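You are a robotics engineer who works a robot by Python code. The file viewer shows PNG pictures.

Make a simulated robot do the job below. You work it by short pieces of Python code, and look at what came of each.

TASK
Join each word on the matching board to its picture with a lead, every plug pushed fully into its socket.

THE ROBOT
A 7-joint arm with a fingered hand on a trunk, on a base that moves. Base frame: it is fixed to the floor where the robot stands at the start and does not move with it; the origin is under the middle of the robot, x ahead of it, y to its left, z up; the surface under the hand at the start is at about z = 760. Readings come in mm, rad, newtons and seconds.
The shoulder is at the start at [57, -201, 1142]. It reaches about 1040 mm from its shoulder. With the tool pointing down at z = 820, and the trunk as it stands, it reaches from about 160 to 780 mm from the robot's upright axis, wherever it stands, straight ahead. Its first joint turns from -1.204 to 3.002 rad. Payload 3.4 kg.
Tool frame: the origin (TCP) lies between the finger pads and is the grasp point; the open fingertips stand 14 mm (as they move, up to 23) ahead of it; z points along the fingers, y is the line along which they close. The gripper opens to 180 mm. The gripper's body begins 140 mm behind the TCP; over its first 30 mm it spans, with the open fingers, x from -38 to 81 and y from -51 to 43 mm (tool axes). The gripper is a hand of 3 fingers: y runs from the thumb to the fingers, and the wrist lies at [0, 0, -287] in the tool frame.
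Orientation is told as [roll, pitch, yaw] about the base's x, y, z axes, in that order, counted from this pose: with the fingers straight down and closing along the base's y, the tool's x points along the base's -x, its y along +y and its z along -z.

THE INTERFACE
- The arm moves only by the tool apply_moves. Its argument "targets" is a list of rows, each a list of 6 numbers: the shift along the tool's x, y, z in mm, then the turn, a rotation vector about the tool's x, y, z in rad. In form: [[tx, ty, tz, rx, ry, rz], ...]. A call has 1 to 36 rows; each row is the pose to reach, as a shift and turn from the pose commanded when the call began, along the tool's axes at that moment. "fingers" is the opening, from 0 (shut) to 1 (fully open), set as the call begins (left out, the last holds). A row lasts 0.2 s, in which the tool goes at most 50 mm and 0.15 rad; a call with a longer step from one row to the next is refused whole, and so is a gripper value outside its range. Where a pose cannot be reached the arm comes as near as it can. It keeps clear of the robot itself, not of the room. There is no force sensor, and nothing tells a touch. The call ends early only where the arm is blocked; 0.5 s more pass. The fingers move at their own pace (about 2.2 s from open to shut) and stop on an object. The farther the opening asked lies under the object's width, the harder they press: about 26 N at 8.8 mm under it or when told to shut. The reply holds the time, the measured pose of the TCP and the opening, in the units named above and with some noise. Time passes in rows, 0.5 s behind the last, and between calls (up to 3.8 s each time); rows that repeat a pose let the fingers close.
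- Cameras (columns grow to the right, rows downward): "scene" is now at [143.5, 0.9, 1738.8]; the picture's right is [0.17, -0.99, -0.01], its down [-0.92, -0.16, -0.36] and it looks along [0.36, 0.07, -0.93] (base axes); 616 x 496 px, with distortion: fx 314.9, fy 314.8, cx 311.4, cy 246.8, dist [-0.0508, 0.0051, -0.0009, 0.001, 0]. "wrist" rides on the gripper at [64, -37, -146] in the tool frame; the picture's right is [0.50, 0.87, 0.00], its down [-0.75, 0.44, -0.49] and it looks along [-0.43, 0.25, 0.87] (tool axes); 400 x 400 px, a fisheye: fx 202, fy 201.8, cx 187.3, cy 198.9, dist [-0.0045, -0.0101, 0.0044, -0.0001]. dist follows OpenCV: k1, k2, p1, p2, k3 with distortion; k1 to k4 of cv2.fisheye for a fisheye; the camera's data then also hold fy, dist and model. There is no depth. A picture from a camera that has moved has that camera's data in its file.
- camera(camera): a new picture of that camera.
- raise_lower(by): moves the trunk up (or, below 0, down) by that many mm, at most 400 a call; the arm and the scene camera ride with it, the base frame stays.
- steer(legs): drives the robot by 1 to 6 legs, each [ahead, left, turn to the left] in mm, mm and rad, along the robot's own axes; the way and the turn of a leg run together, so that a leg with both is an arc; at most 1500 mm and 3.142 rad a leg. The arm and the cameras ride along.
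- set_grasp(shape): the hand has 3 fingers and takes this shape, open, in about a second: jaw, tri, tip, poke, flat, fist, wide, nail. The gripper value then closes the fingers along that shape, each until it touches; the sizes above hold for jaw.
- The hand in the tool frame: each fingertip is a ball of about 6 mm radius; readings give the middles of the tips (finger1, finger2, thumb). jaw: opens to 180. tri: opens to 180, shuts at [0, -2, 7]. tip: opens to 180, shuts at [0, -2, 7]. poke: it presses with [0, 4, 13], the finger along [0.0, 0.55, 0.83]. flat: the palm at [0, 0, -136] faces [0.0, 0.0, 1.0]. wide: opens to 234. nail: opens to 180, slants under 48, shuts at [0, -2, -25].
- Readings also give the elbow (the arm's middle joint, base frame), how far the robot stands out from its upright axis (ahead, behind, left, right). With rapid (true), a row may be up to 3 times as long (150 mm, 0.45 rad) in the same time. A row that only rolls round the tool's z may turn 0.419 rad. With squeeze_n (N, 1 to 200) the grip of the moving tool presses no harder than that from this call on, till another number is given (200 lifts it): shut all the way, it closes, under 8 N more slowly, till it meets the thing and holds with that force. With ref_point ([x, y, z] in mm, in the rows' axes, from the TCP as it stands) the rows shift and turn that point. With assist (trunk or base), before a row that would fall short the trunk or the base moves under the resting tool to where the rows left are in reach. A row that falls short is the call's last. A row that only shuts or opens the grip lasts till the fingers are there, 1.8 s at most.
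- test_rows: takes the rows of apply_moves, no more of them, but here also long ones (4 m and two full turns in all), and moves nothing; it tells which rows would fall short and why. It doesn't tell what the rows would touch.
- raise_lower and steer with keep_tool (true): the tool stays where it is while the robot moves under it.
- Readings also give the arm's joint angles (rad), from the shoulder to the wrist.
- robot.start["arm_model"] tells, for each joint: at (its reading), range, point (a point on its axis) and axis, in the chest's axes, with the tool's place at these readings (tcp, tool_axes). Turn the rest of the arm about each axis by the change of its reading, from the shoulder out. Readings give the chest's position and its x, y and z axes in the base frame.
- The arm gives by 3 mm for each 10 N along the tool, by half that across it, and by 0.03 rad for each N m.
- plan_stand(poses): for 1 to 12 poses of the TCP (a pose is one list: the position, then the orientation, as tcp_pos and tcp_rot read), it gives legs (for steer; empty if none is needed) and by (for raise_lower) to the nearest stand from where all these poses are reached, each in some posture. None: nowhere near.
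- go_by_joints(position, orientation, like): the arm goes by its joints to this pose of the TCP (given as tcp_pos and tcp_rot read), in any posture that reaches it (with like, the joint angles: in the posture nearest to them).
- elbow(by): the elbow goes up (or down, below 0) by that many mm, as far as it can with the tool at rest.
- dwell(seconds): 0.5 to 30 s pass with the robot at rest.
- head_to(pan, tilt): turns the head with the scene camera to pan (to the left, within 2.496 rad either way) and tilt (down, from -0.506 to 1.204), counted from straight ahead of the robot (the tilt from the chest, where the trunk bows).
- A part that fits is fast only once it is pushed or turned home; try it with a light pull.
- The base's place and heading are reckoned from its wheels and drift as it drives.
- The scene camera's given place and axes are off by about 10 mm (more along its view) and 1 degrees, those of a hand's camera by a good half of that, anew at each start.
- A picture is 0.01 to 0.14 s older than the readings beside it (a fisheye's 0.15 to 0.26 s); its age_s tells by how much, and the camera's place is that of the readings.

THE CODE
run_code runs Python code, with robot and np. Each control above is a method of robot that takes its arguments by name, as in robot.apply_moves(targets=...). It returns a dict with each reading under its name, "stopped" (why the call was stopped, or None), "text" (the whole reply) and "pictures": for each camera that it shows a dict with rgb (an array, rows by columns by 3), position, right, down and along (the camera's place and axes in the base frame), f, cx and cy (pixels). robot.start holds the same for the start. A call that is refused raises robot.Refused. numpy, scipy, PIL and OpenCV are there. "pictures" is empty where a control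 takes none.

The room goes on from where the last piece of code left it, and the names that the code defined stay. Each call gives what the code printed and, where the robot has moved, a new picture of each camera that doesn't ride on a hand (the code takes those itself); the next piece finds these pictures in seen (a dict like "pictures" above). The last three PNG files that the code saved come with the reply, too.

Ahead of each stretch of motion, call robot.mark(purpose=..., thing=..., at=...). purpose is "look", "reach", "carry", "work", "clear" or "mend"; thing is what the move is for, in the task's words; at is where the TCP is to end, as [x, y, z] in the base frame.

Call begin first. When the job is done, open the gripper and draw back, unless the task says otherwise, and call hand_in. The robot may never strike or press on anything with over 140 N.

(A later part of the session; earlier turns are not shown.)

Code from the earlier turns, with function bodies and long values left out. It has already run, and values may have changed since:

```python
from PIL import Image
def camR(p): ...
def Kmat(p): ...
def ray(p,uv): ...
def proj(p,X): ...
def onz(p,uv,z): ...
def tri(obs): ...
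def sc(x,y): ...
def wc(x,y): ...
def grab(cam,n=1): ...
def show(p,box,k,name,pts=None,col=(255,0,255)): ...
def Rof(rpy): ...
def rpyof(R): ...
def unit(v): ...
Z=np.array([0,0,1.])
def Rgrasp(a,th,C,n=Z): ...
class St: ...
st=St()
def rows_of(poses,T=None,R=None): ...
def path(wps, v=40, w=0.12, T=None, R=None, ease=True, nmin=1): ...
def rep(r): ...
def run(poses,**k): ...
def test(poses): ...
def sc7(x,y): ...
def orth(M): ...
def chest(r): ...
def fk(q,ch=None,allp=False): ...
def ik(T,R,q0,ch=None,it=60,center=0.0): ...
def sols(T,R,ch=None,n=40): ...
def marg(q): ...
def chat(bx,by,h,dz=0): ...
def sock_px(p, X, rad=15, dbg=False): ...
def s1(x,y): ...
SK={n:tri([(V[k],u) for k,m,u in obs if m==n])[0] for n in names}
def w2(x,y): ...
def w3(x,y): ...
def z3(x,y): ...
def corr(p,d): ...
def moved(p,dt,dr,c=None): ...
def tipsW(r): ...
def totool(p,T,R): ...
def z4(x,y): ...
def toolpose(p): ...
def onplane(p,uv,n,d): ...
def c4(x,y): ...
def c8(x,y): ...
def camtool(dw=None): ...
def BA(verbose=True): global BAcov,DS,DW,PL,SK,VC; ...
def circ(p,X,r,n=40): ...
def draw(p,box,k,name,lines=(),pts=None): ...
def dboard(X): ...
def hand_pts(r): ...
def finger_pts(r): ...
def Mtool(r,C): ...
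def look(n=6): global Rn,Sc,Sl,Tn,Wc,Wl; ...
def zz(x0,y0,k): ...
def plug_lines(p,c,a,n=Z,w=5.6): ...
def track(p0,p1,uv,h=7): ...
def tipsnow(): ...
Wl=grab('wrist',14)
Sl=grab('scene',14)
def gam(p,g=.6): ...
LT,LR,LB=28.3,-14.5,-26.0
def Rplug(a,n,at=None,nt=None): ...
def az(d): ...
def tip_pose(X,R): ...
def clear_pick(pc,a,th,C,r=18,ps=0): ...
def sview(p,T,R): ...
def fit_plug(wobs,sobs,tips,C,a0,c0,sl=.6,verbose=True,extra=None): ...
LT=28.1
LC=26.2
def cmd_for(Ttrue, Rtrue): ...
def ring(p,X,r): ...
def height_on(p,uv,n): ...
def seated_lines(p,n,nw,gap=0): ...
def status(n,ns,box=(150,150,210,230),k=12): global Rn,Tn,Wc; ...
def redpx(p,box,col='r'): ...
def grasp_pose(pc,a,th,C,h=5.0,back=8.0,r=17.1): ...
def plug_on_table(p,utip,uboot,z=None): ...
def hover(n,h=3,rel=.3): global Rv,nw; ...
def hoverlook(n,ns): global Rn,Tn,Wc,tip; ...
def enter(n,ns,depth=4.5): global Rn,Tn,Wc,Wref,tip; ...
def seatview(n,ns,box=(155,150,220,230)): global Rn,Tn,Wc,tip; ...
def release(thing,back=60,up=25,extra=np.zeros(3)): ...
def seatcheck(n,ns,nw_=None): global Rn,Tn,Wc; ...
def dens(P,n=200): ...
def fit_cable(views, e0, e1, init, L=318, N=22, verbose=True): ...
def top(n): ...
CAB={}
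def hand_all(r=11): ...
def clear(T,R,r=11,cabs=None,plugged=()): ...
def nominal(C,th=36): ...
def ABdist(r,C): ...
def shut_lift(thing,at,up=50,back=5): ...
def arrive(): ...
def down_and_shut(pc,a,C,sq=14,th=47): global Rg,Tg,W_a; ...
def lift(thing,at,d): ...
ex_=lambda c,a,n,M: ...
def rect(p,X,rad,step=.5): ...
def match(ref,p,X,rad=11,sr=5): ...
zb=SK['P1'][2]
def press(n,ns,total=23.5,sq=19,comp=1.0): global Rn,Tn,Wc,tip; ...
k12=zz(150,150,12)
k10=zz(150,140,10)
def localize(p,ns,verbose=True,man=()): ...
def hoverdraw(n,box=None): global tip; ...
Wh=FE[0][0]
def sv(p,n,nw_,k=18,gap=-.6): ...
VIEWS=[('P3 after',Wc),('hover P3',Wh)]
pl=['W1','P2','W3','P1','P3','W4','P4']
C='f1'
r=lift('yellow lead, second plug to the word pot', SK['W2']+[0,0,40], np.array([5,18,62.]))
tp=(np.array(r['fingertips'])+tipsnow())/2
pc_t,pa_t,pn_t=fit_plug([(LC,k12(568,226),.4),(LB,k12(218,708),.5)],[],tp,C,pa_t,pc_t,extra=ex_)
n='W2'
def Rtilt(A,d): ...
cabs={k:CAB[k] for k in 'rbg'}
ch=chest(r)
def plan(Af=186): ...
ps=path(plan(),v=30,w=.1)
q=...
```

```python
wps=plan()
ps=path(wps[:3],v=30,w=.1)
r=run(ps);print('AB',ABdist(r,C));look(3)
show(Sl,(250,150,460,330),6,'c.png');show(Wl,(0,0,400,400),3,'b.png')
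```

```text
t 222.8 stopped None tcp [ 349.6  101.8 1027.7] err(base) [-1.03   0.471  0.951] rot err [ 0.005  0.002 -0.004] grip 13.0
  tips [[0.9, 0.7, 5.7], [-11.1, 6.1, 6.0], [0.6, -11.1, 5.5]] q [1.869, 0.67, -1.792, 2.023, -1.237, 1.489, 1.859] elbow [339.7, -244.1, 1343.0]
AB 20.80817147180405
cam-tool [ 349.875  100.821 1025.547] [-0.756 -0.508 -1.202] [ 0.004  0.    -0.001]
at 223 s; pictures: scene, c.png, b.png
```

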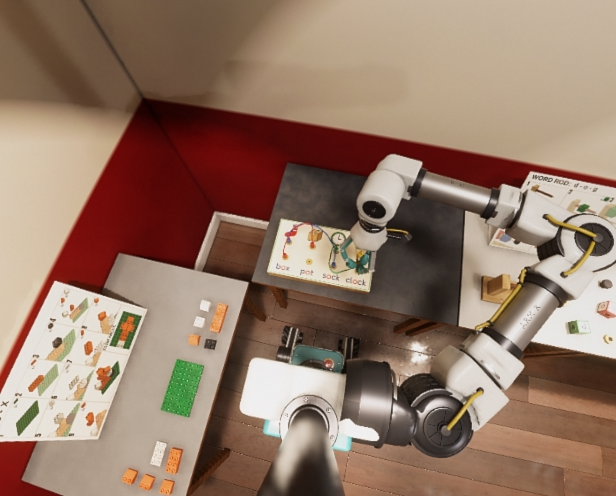

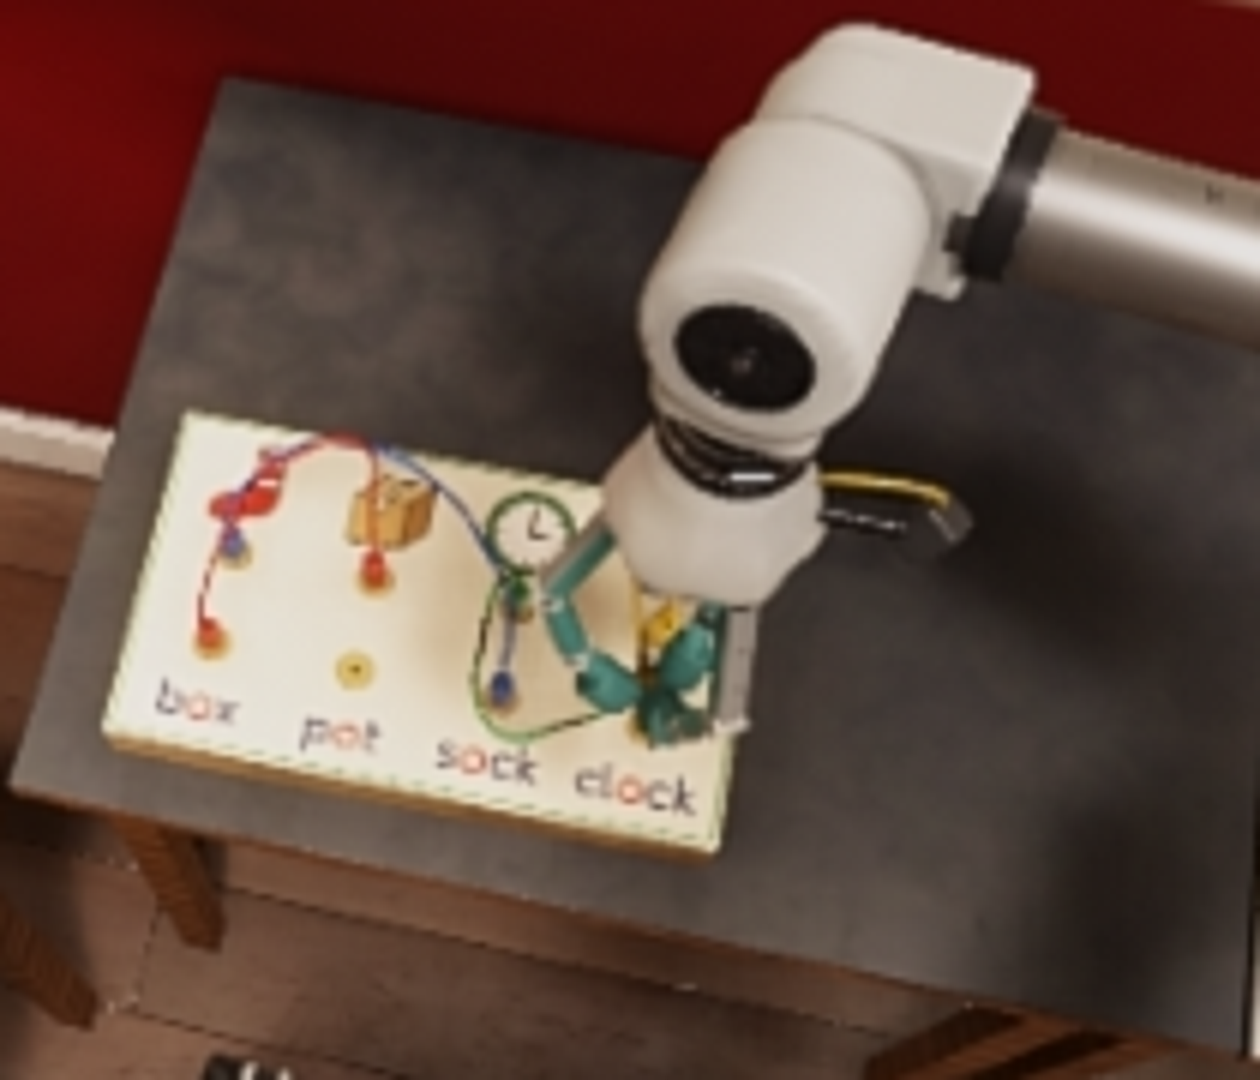

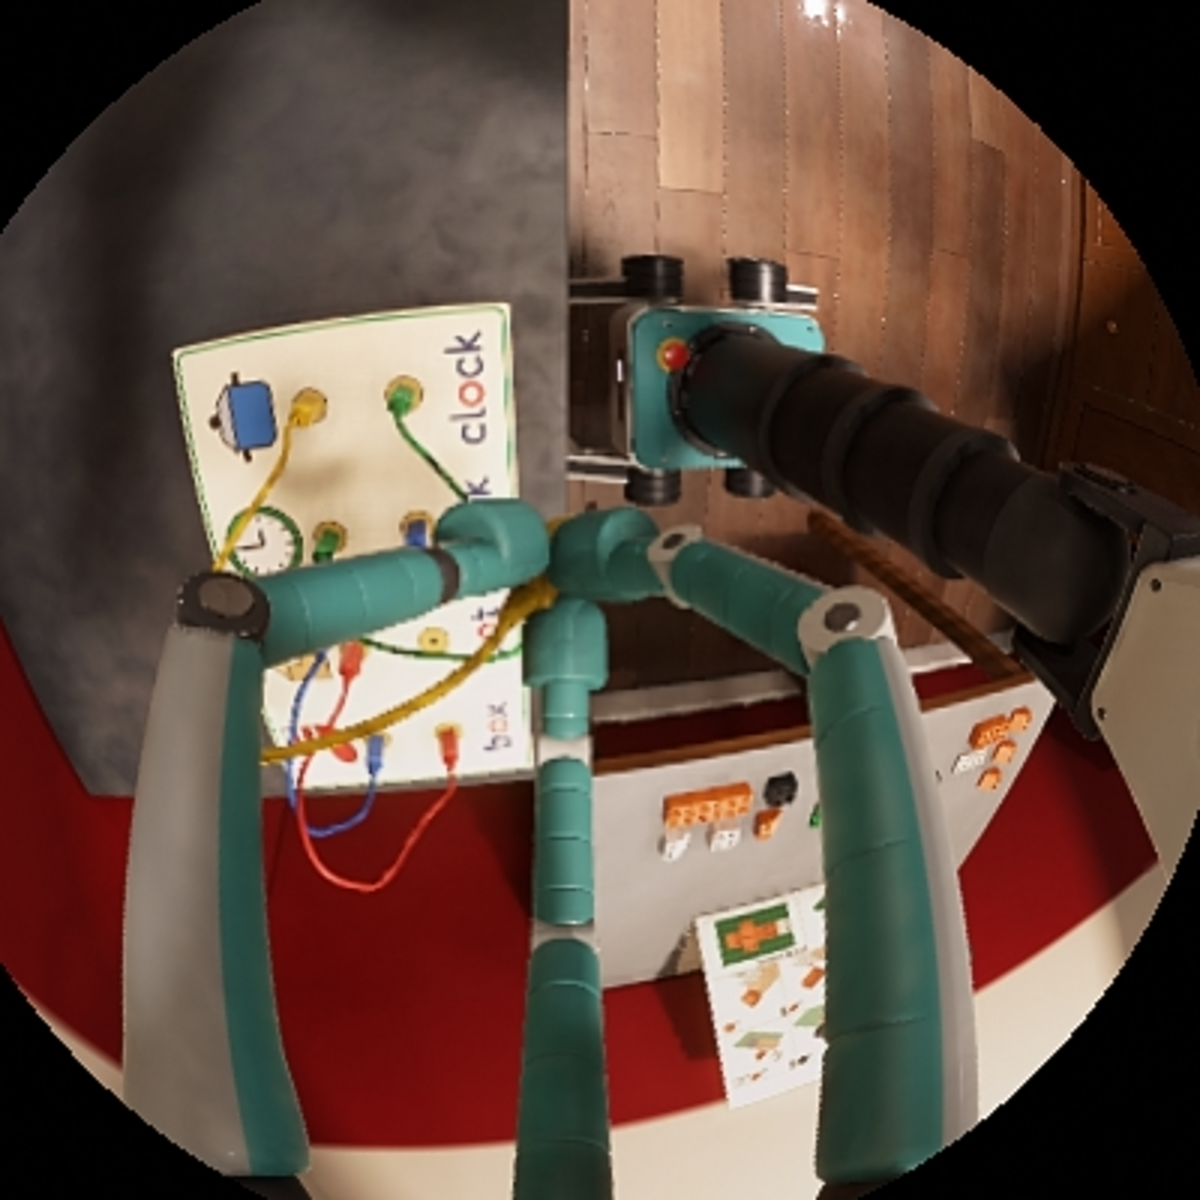

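```python
ps=path(wps[3:],v=28,w=.1)
t=test(ps+[tip_pose(SK[n]+[0,0,-22],Rtilt(186,90))])
if 'every row' in t['text']:
    r=run(ps+[ps[-1]]*4);print('AB',ABdist(r,C));arrive()
```

```text
every row is in reach
fingertips at the last pose, as now bent (base frame): [[398.0, 255.0, 811.0], [404.0, 266.0, 815.0], [406.0, 246.0, 814.0]]
t 226.2 stopped None tcp [398.  257.  858.6] err(base) [ 0.749 -0.159  2.353] rot err [ 0.001  0.002 -0.001] grip 13.0
  tips [[0.7, 1.5, 6.3], [-11.1, 6.1, 6.0], [0.6, -11.1, 5.5]] q [1.436, 0.218, -1.826, 2.161, -2.431, 1.55, 2.918] elbow [405.3, -82.8, 1198.5]
AB 20.80817147180405
cam-tool [397.993 257.212 857.034] [0.743 0.053 0.787] [ 0.001  0.001 -0.   ]
at 226 s; pictures: scene, a.png, c.png, b.png
```

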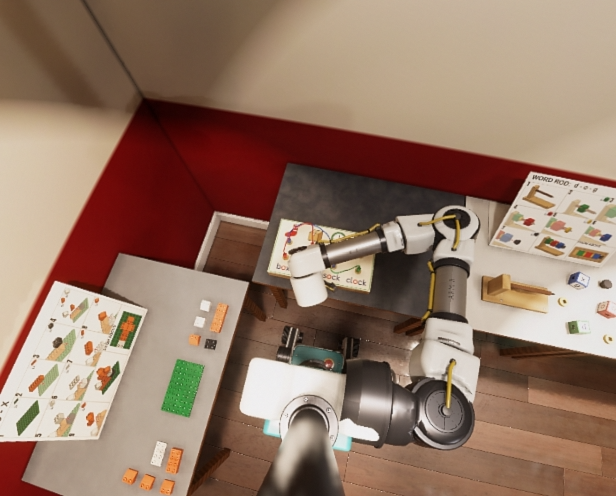

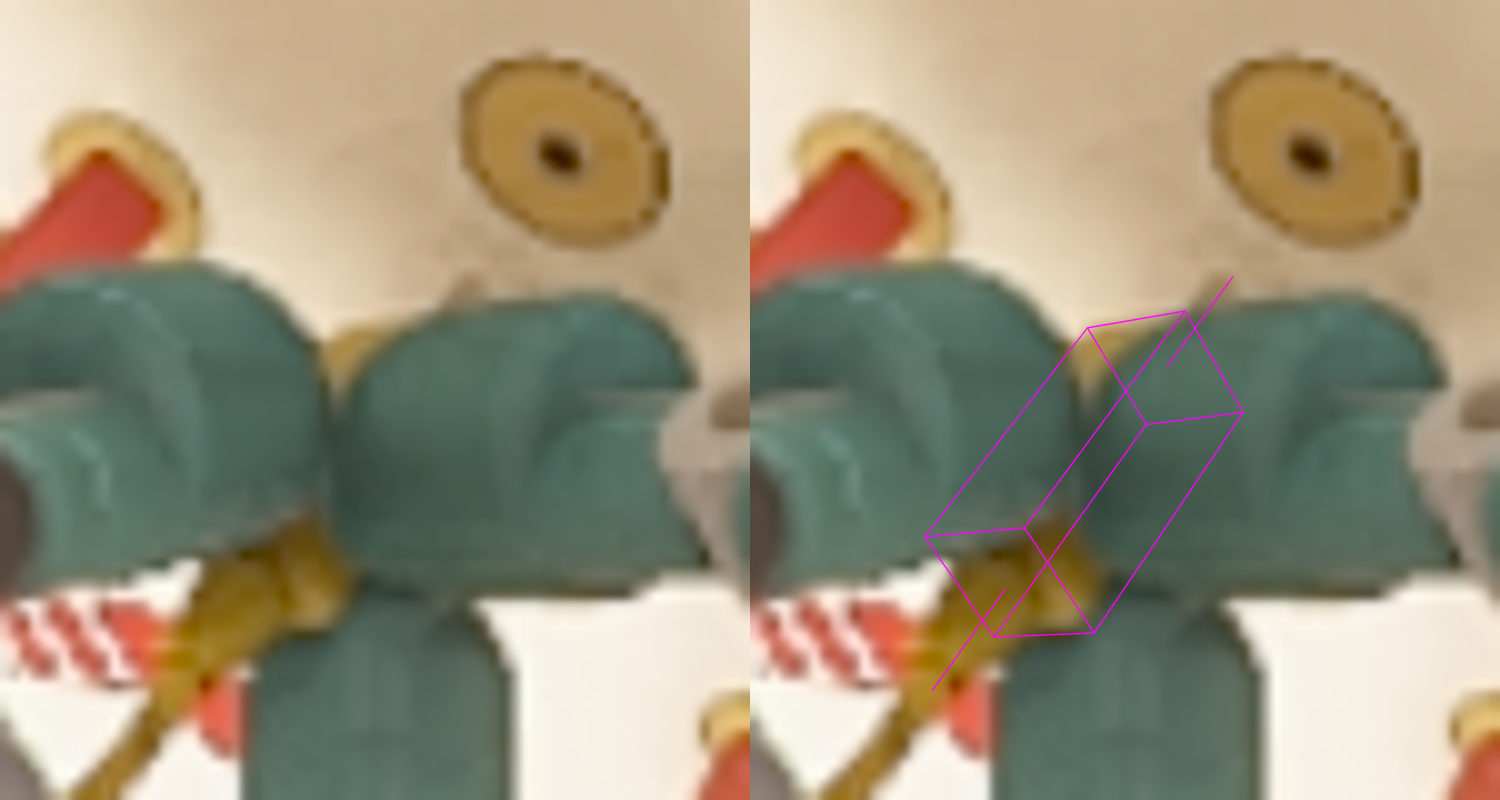

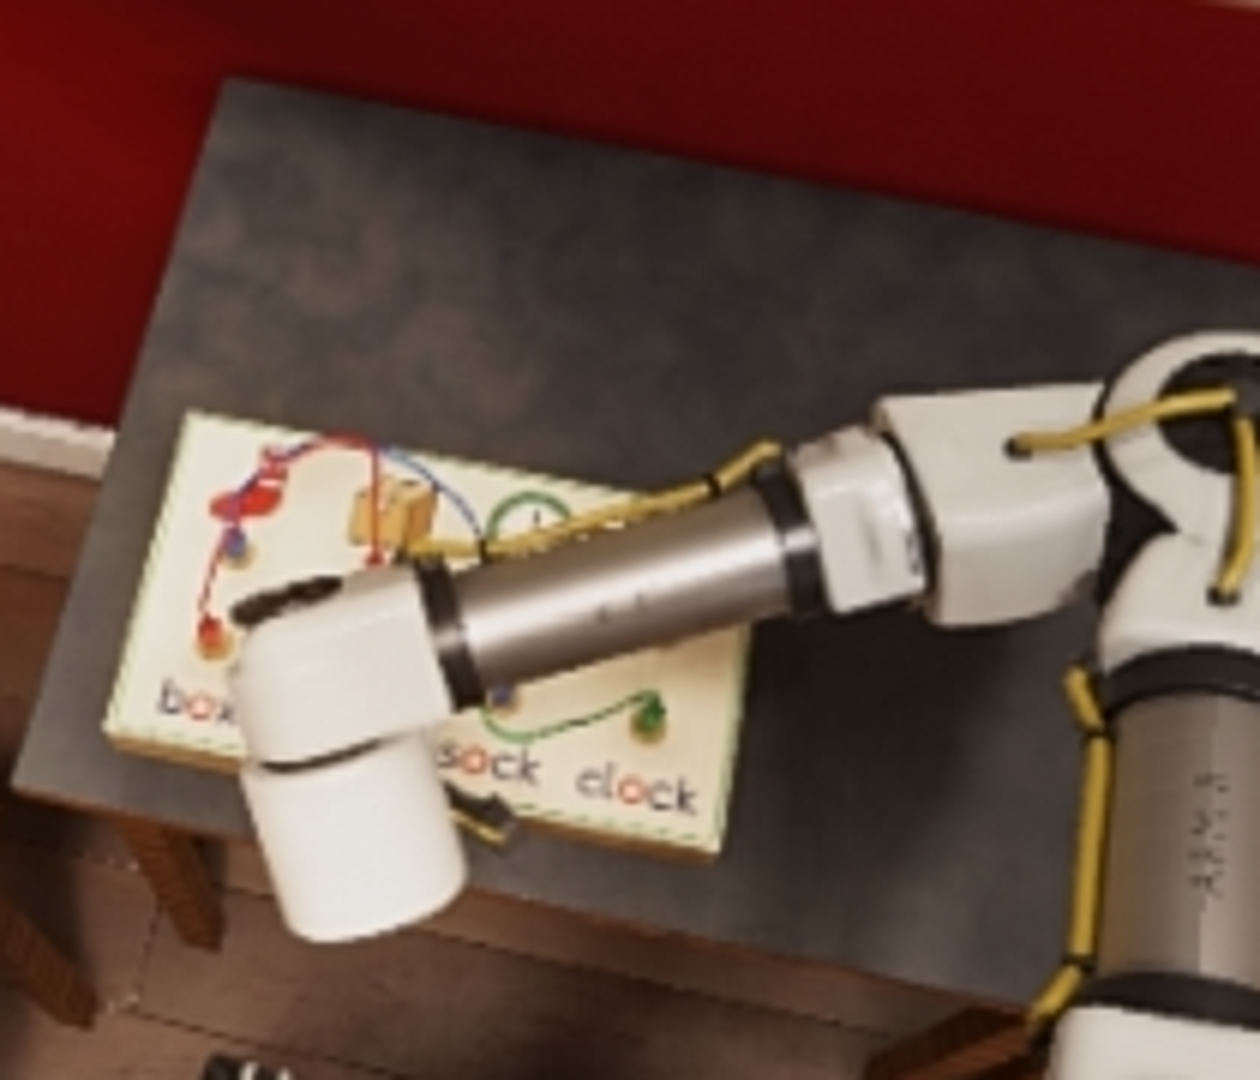

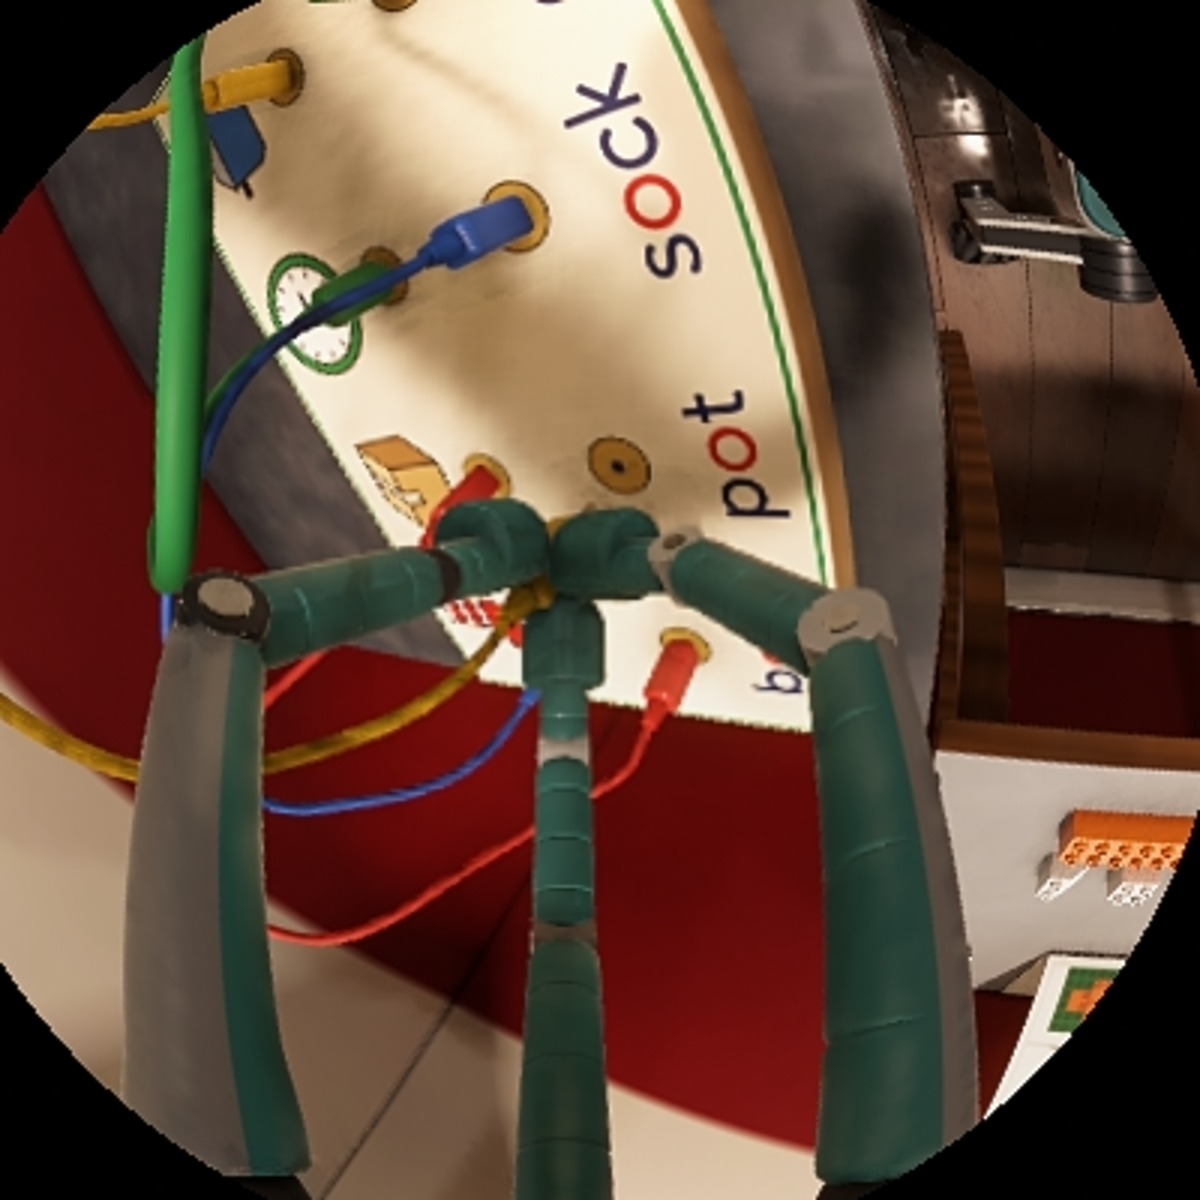

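```python
FE=[(Wh,onz(Wh,w3(u,v),zb)) for u,v in [(745,362),(737,400),(735,428),(430,703),(320,520)]]
Wc,Tn,Rn=localize(Wl,['W2']);print(Tn-st.T,[match(ref,Wc,Y)[1] for ref,Y in FE])
tp=(np.array(r['fingertips'])+tipsnow())/2
pc_t,pa_t,pn_t=fit_plug([(LC,k10(465,294),.4),(LB,k10(190,680),.6)],[],tp,C,pa_t,pc_t,extra=ex_)
print('tip',Tn+Rn@(pc_t+LT*pa_t)-SK[n],'axis',Rn@pa_t)
box=(155,155,215,215)
Image.fromarray(np.hstack([show(gam(Wl),box,14,None),draw(gam(Wl),box,14,None,plug_lines(camtool(),pc_t,pa_t,pn_t)+[circ(camtool(),pc_t+LC*pa_t,1.9)])])).save('a.png')
VIEWS.append(('arr W2',Wc))
Image.fromarray(sv(Wc,'W3',az(195))).save('b.png');Image.fromarray(sv(Wc,'W1',az(195))).save('c.png')
```

```text
loc [ 1.241 -1.265 -1.088  0.001  0.005  0.003] [ 0.33  0.21  0.03  0.06 -0.1  -0.01 -0.26 -0.1   0.14 -0.2 ]
[ 1.983 -1.212 -0.301] [np.float32(0.9028349), np.float32(0.89241654), np.float32(0.8050942), np.float32(0.66199917), np.float32(0.82146704)]
c [-3.861 -2.24  15.865] a [0.44  0.239 0.866] theta 30.0 skew -1.6 tip [ 8.503  4.47  40.19 ] sd [0.561 0.435 1.104] res [-0.   0.   0.   0.  -0.  -0.1 -0.3  0.1]
pinch along,up -9.4 3.9 C along,up -5.8 10.0 AB 20.5
tip [ 3.308  2.766 17.265] axis [ 0.041  0.031 -0.999]
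box (134, 52, 184, 102)
box (197, 201, 247, 251)
at 226 s; pictures: scene, a.png, b.png, c.png
```

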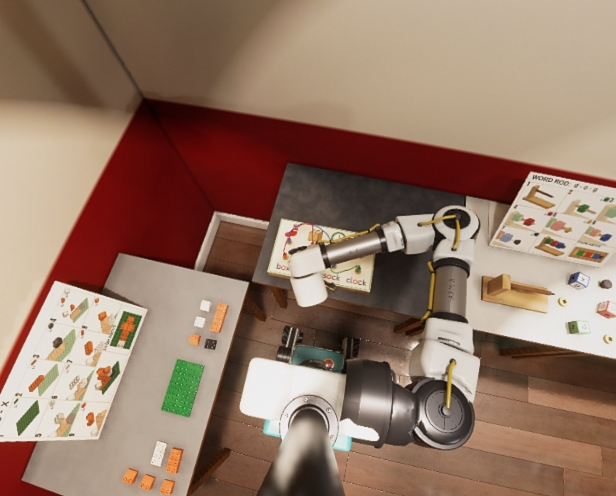

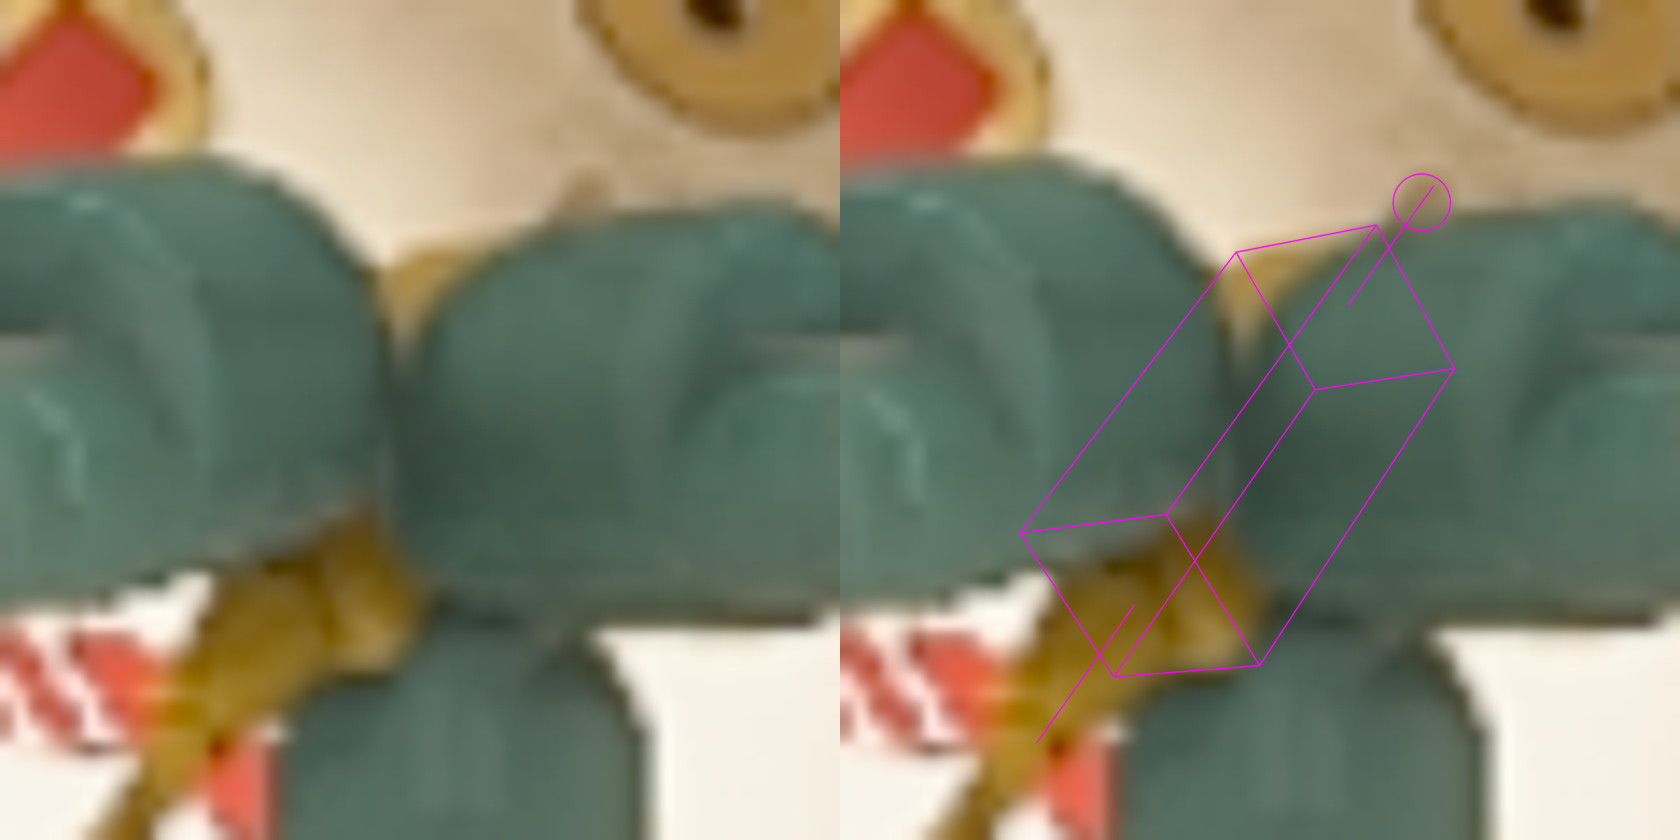

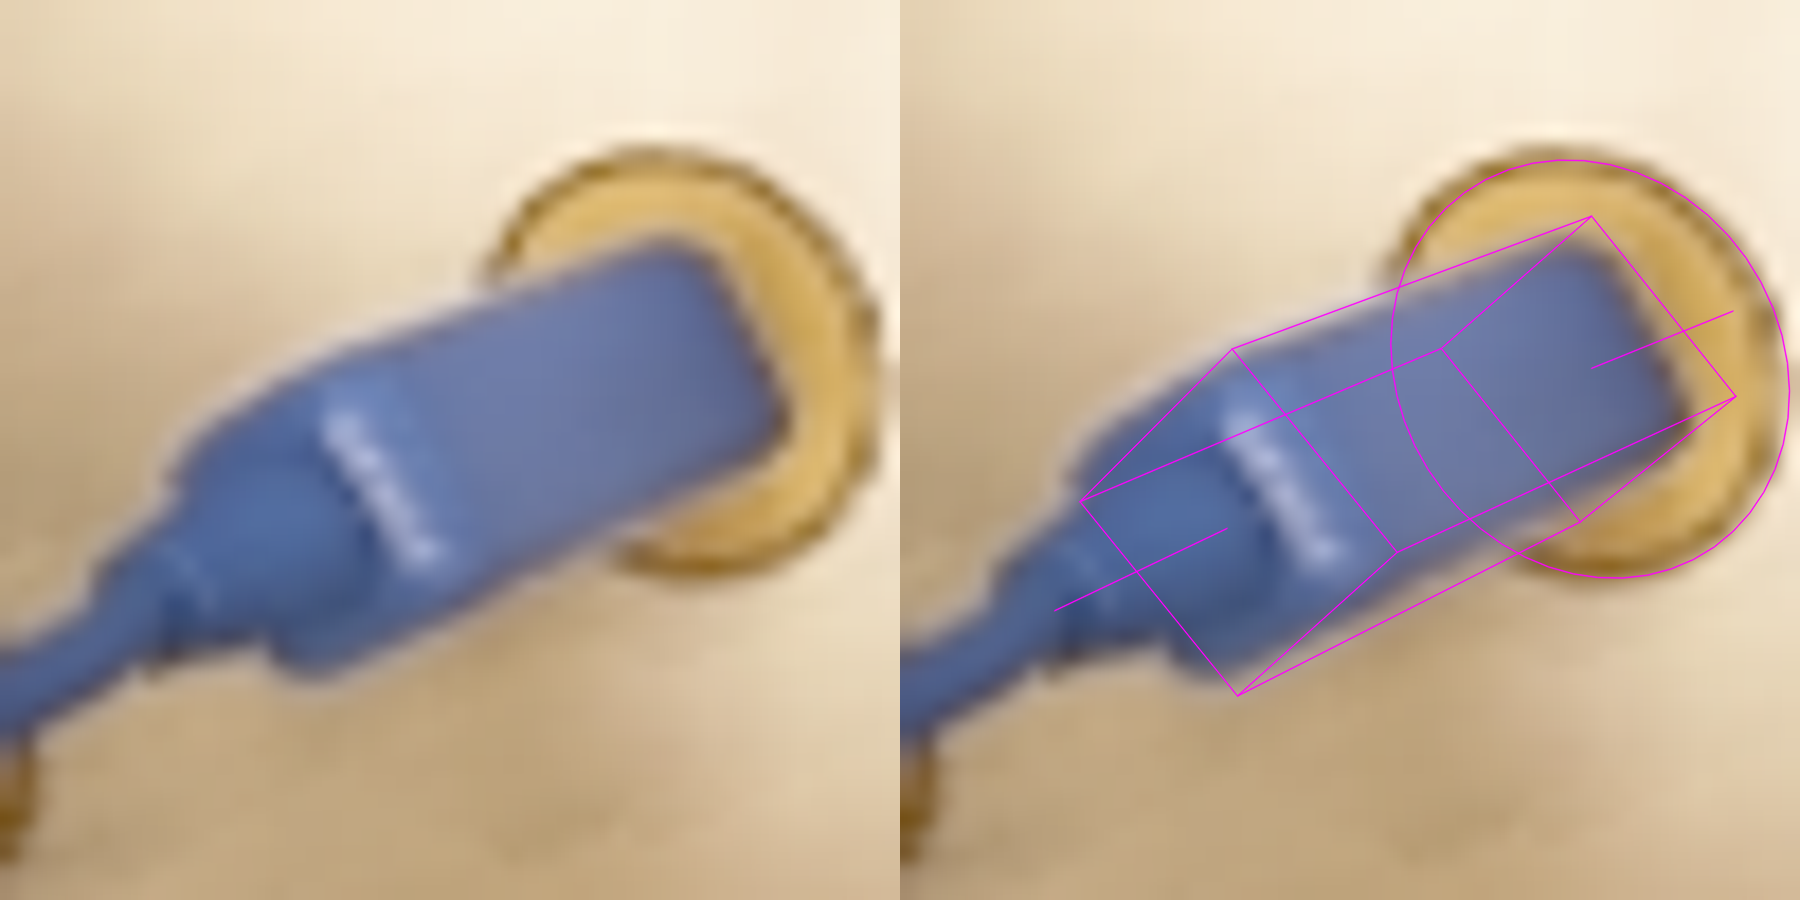

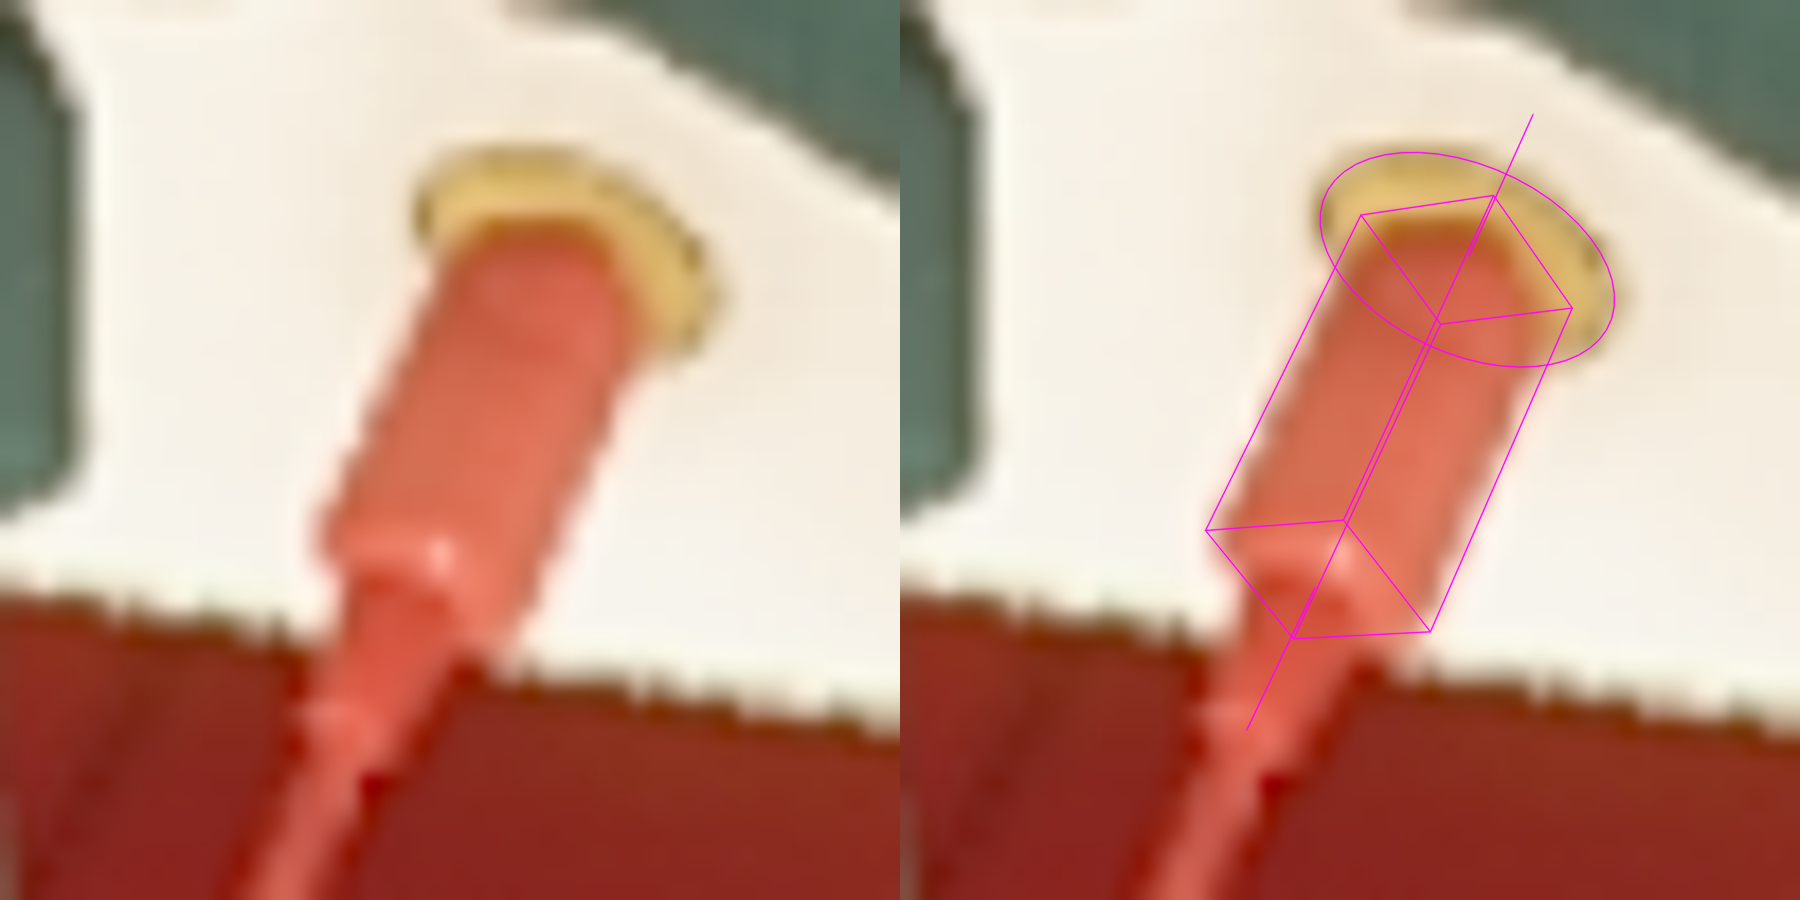

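```python
W2ref=Wc
FE=[(Wc,onz(Wc,w3(u,v),zb)) for u,v in [(750,500),(732,449),(715,407),(672,256),(628,143),(605,98),(395,465),(780,683)]]
ns=[]
ps=path([hover(n)],v=6);t=test(ps+[(ps[-1][0]-[0,0,25],ps[-1][1])])
if 'every row' in t['text']:
    robot.mark(purpose='work',thing='yellow plug into the socket of the word pot',at=(tip_pose(SK[n]+[0,0,-13.5],Rplug(-Z,Rn@pn_t))[0]).tolist())
    r=run(ps+[ps[-1]]*3);hoverlook(n,ns);show(Wl,(0,0,400,400),3,'b.png')
```

```text
every row is in reach
fingertips at the last pose, as now bent (base frame): [[398.0, 255.0, 812.0], [403.0, 266.0, 816.0], [406.0, 246.0, 815.0]]
t 227.7 stopped None tcp [397.6 254.7 844.4] err(base) [ 0.651 -0.088  2.029] rot err [ 0.002 -0.001 -0.001] grip 13.0
  tips [[0.7, 1.5, 6.3], [-11.1, 6.1, 6.0], [0.6, -11.1, 5.5]] q [1.374, 0.237, -1.777, 2.124, -2.417, 1.569, 2.831] elbow [396.8, -89.6, 1170.9]
cam-tool [397.91  254.477 843.174] [ 0.961 -0.311  0.803] [ 0.001  0.001 -0.001]
loc [ 1.05  -0.35  -0.661  0.     0.003  0.004] [-0.01  0.04  0.08 -0.01  0.09 -0.13 -0.05  0.01 -0.07  0.05 -0.06  0.03  0.11 -0.09 -0.03  0.12]
off [ 2.011 -0.661  0.142] tip [ 1.518 -0.318  3.262] axis [ 0.003 -0.001 -1.   ]
box (180, 149, 220, 189)
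at 228 s; pictures: scene, a.png, b.png
```

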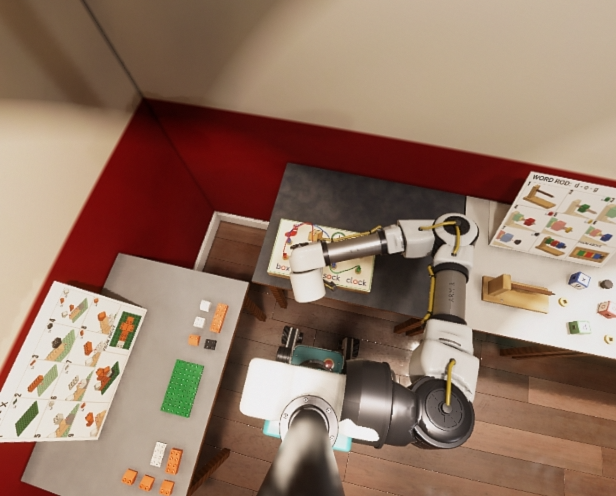

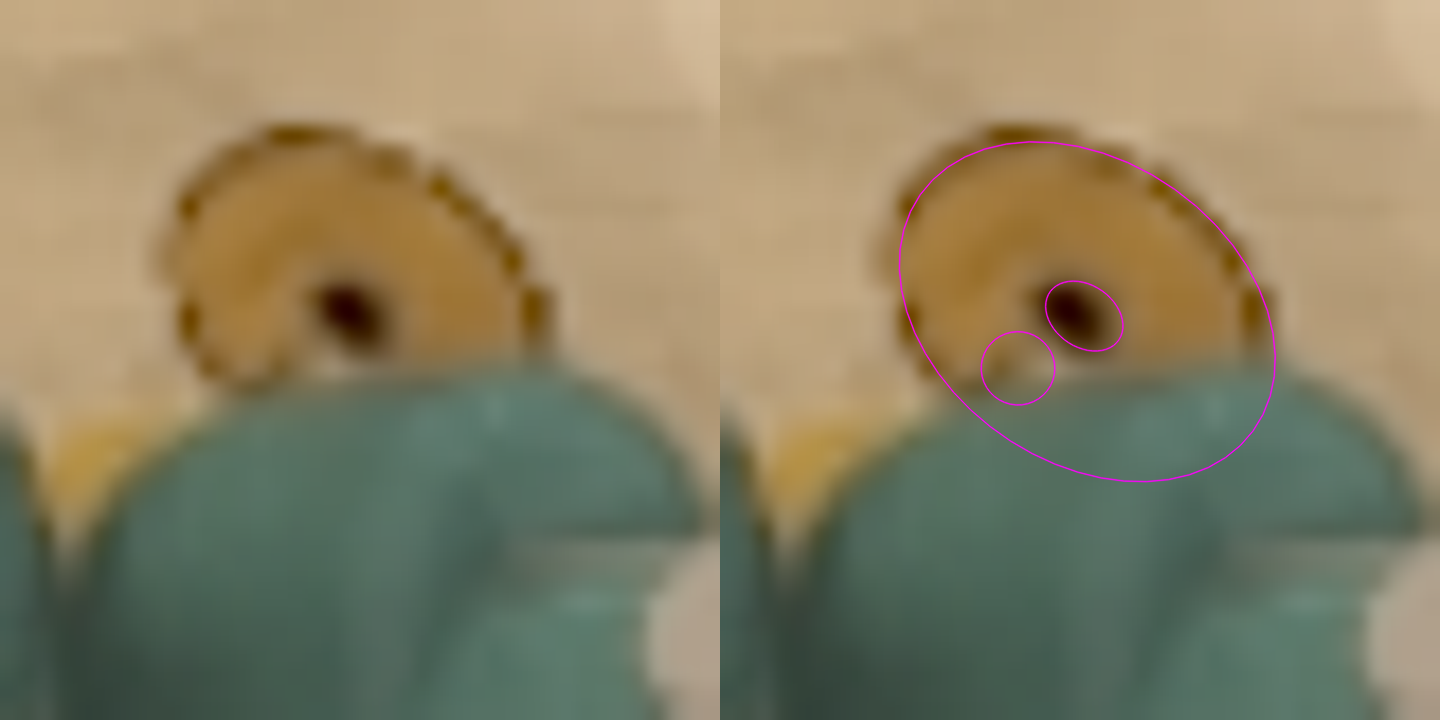

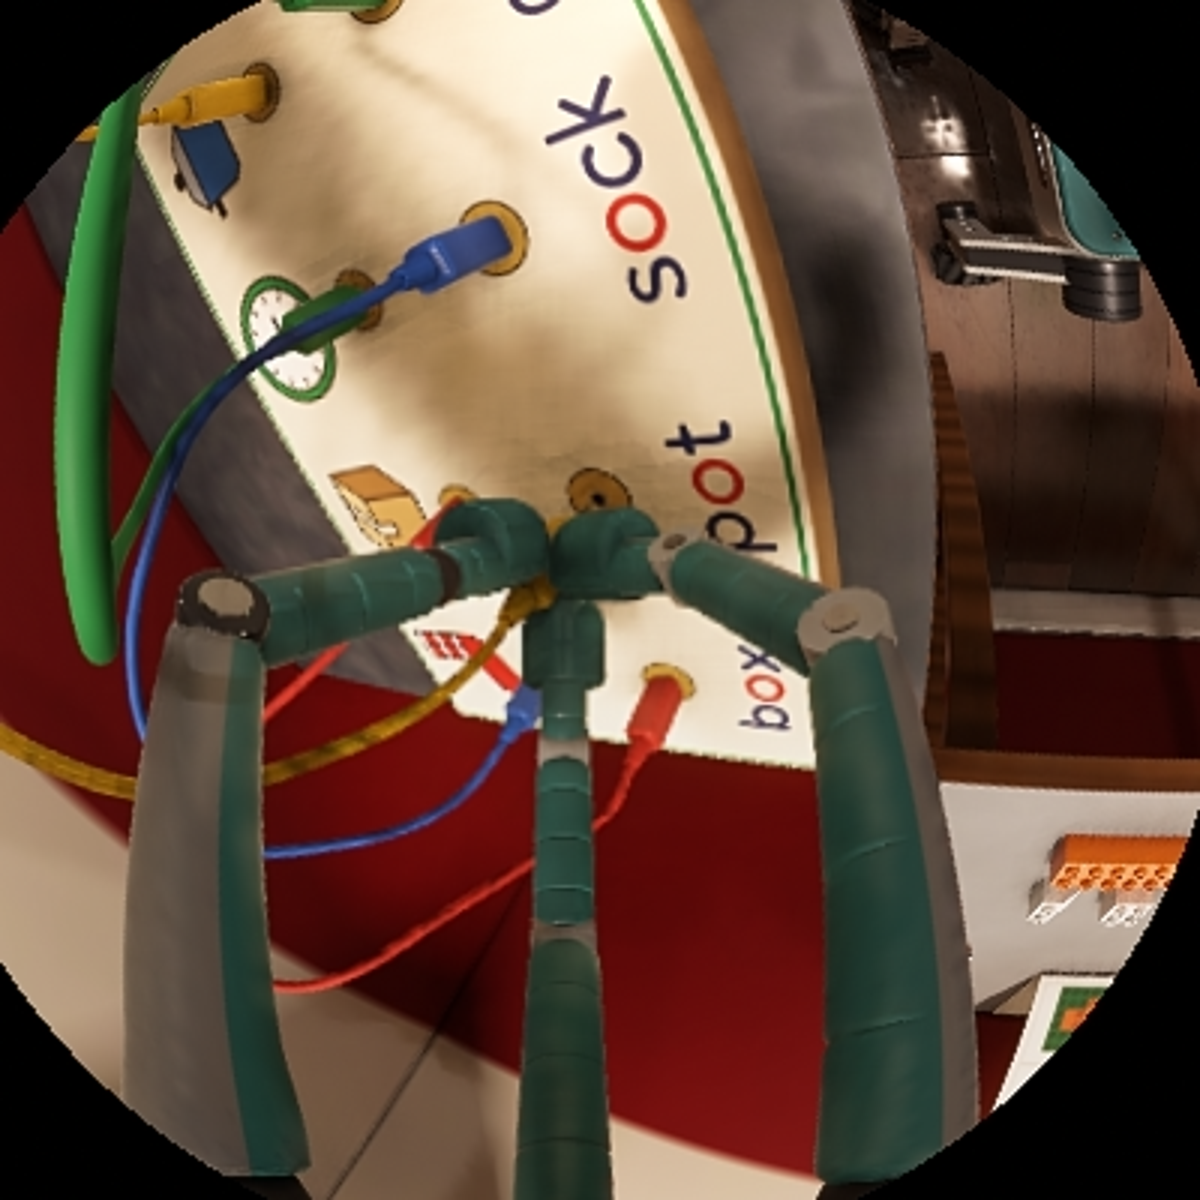

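```python
h18=zz(180,149,18)
Wc,Tn,Rn=localize(Wl,[],man=[('W2',h18(355,314))]*5);hoverdraw('W2',(180,149,220,189))
import shutil;shutil.copy('a.png','b.png')
FE=[(Wc,onz(Wc,w3(u,v),zb)) for u,v in [(717,482),(700,440),(657,280),(635,222),(610,162),(585,110),(368,495),(765,715),(762,672)]]
r=enter(n,ns,depth=5)
```

```text
loc [ 0.927 -0.24  -0.714  0.     0.003  0.005] [ 0.28  0.05  0.28  0.05  0.28  0.05  0.28  0.05  0.28  0.05 -0.21  0.03 -0.11 -0.03 -0.08 -0.16 -0.15 -0.03 -0.12 -0.01 -0.09 -0.03 -0.1  -0.2  -0.29  0.12]
off [ 1.888 -0.551  0.089] tip [ 1.371 -0.207  3.201] axis [ 0.002 -0.001 -1.   ]
box (180, 149, 220, 189)
t 229.9 stopped None tcp [394.6 256.1 836.5] err(base) [-0.978  1.105  2.331] rot err [ 0.002 -0.001 -0.001] grip 13.0
  tips [[1.0, -0.3, 5.1], [-10.1, 5.8, 5.9], [0.2, -11.4, 5.1]] q [1.36, 0.232, -1.787, 2.121, -2.436, 1.569, 2.836] elbow [398.9, -86.9, 1168.6]
cam-tool [395.651 255.261 836.817] [0.073 0.266 2.648] [ 0.003 -0.001  0.   ]
loc [ 0.135 -0.836 -1.462 -0.001  0.001  0.004] [-0.01 -0.07  0.01 -0.04 -0.01  0.18 -0.02 -0.02 -0.   -0.03 -0.04 -0.09  0.18  0.07  0.   -0.08 -0.02  0.08]
off [ 0.208 -0.57   1.186] tip (if not slipped) [-1.531  0.014 -3.857] axis [ 0.006 -0.    -1.   ]
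at 230 s; pictures: scene, b.png, a.png
```

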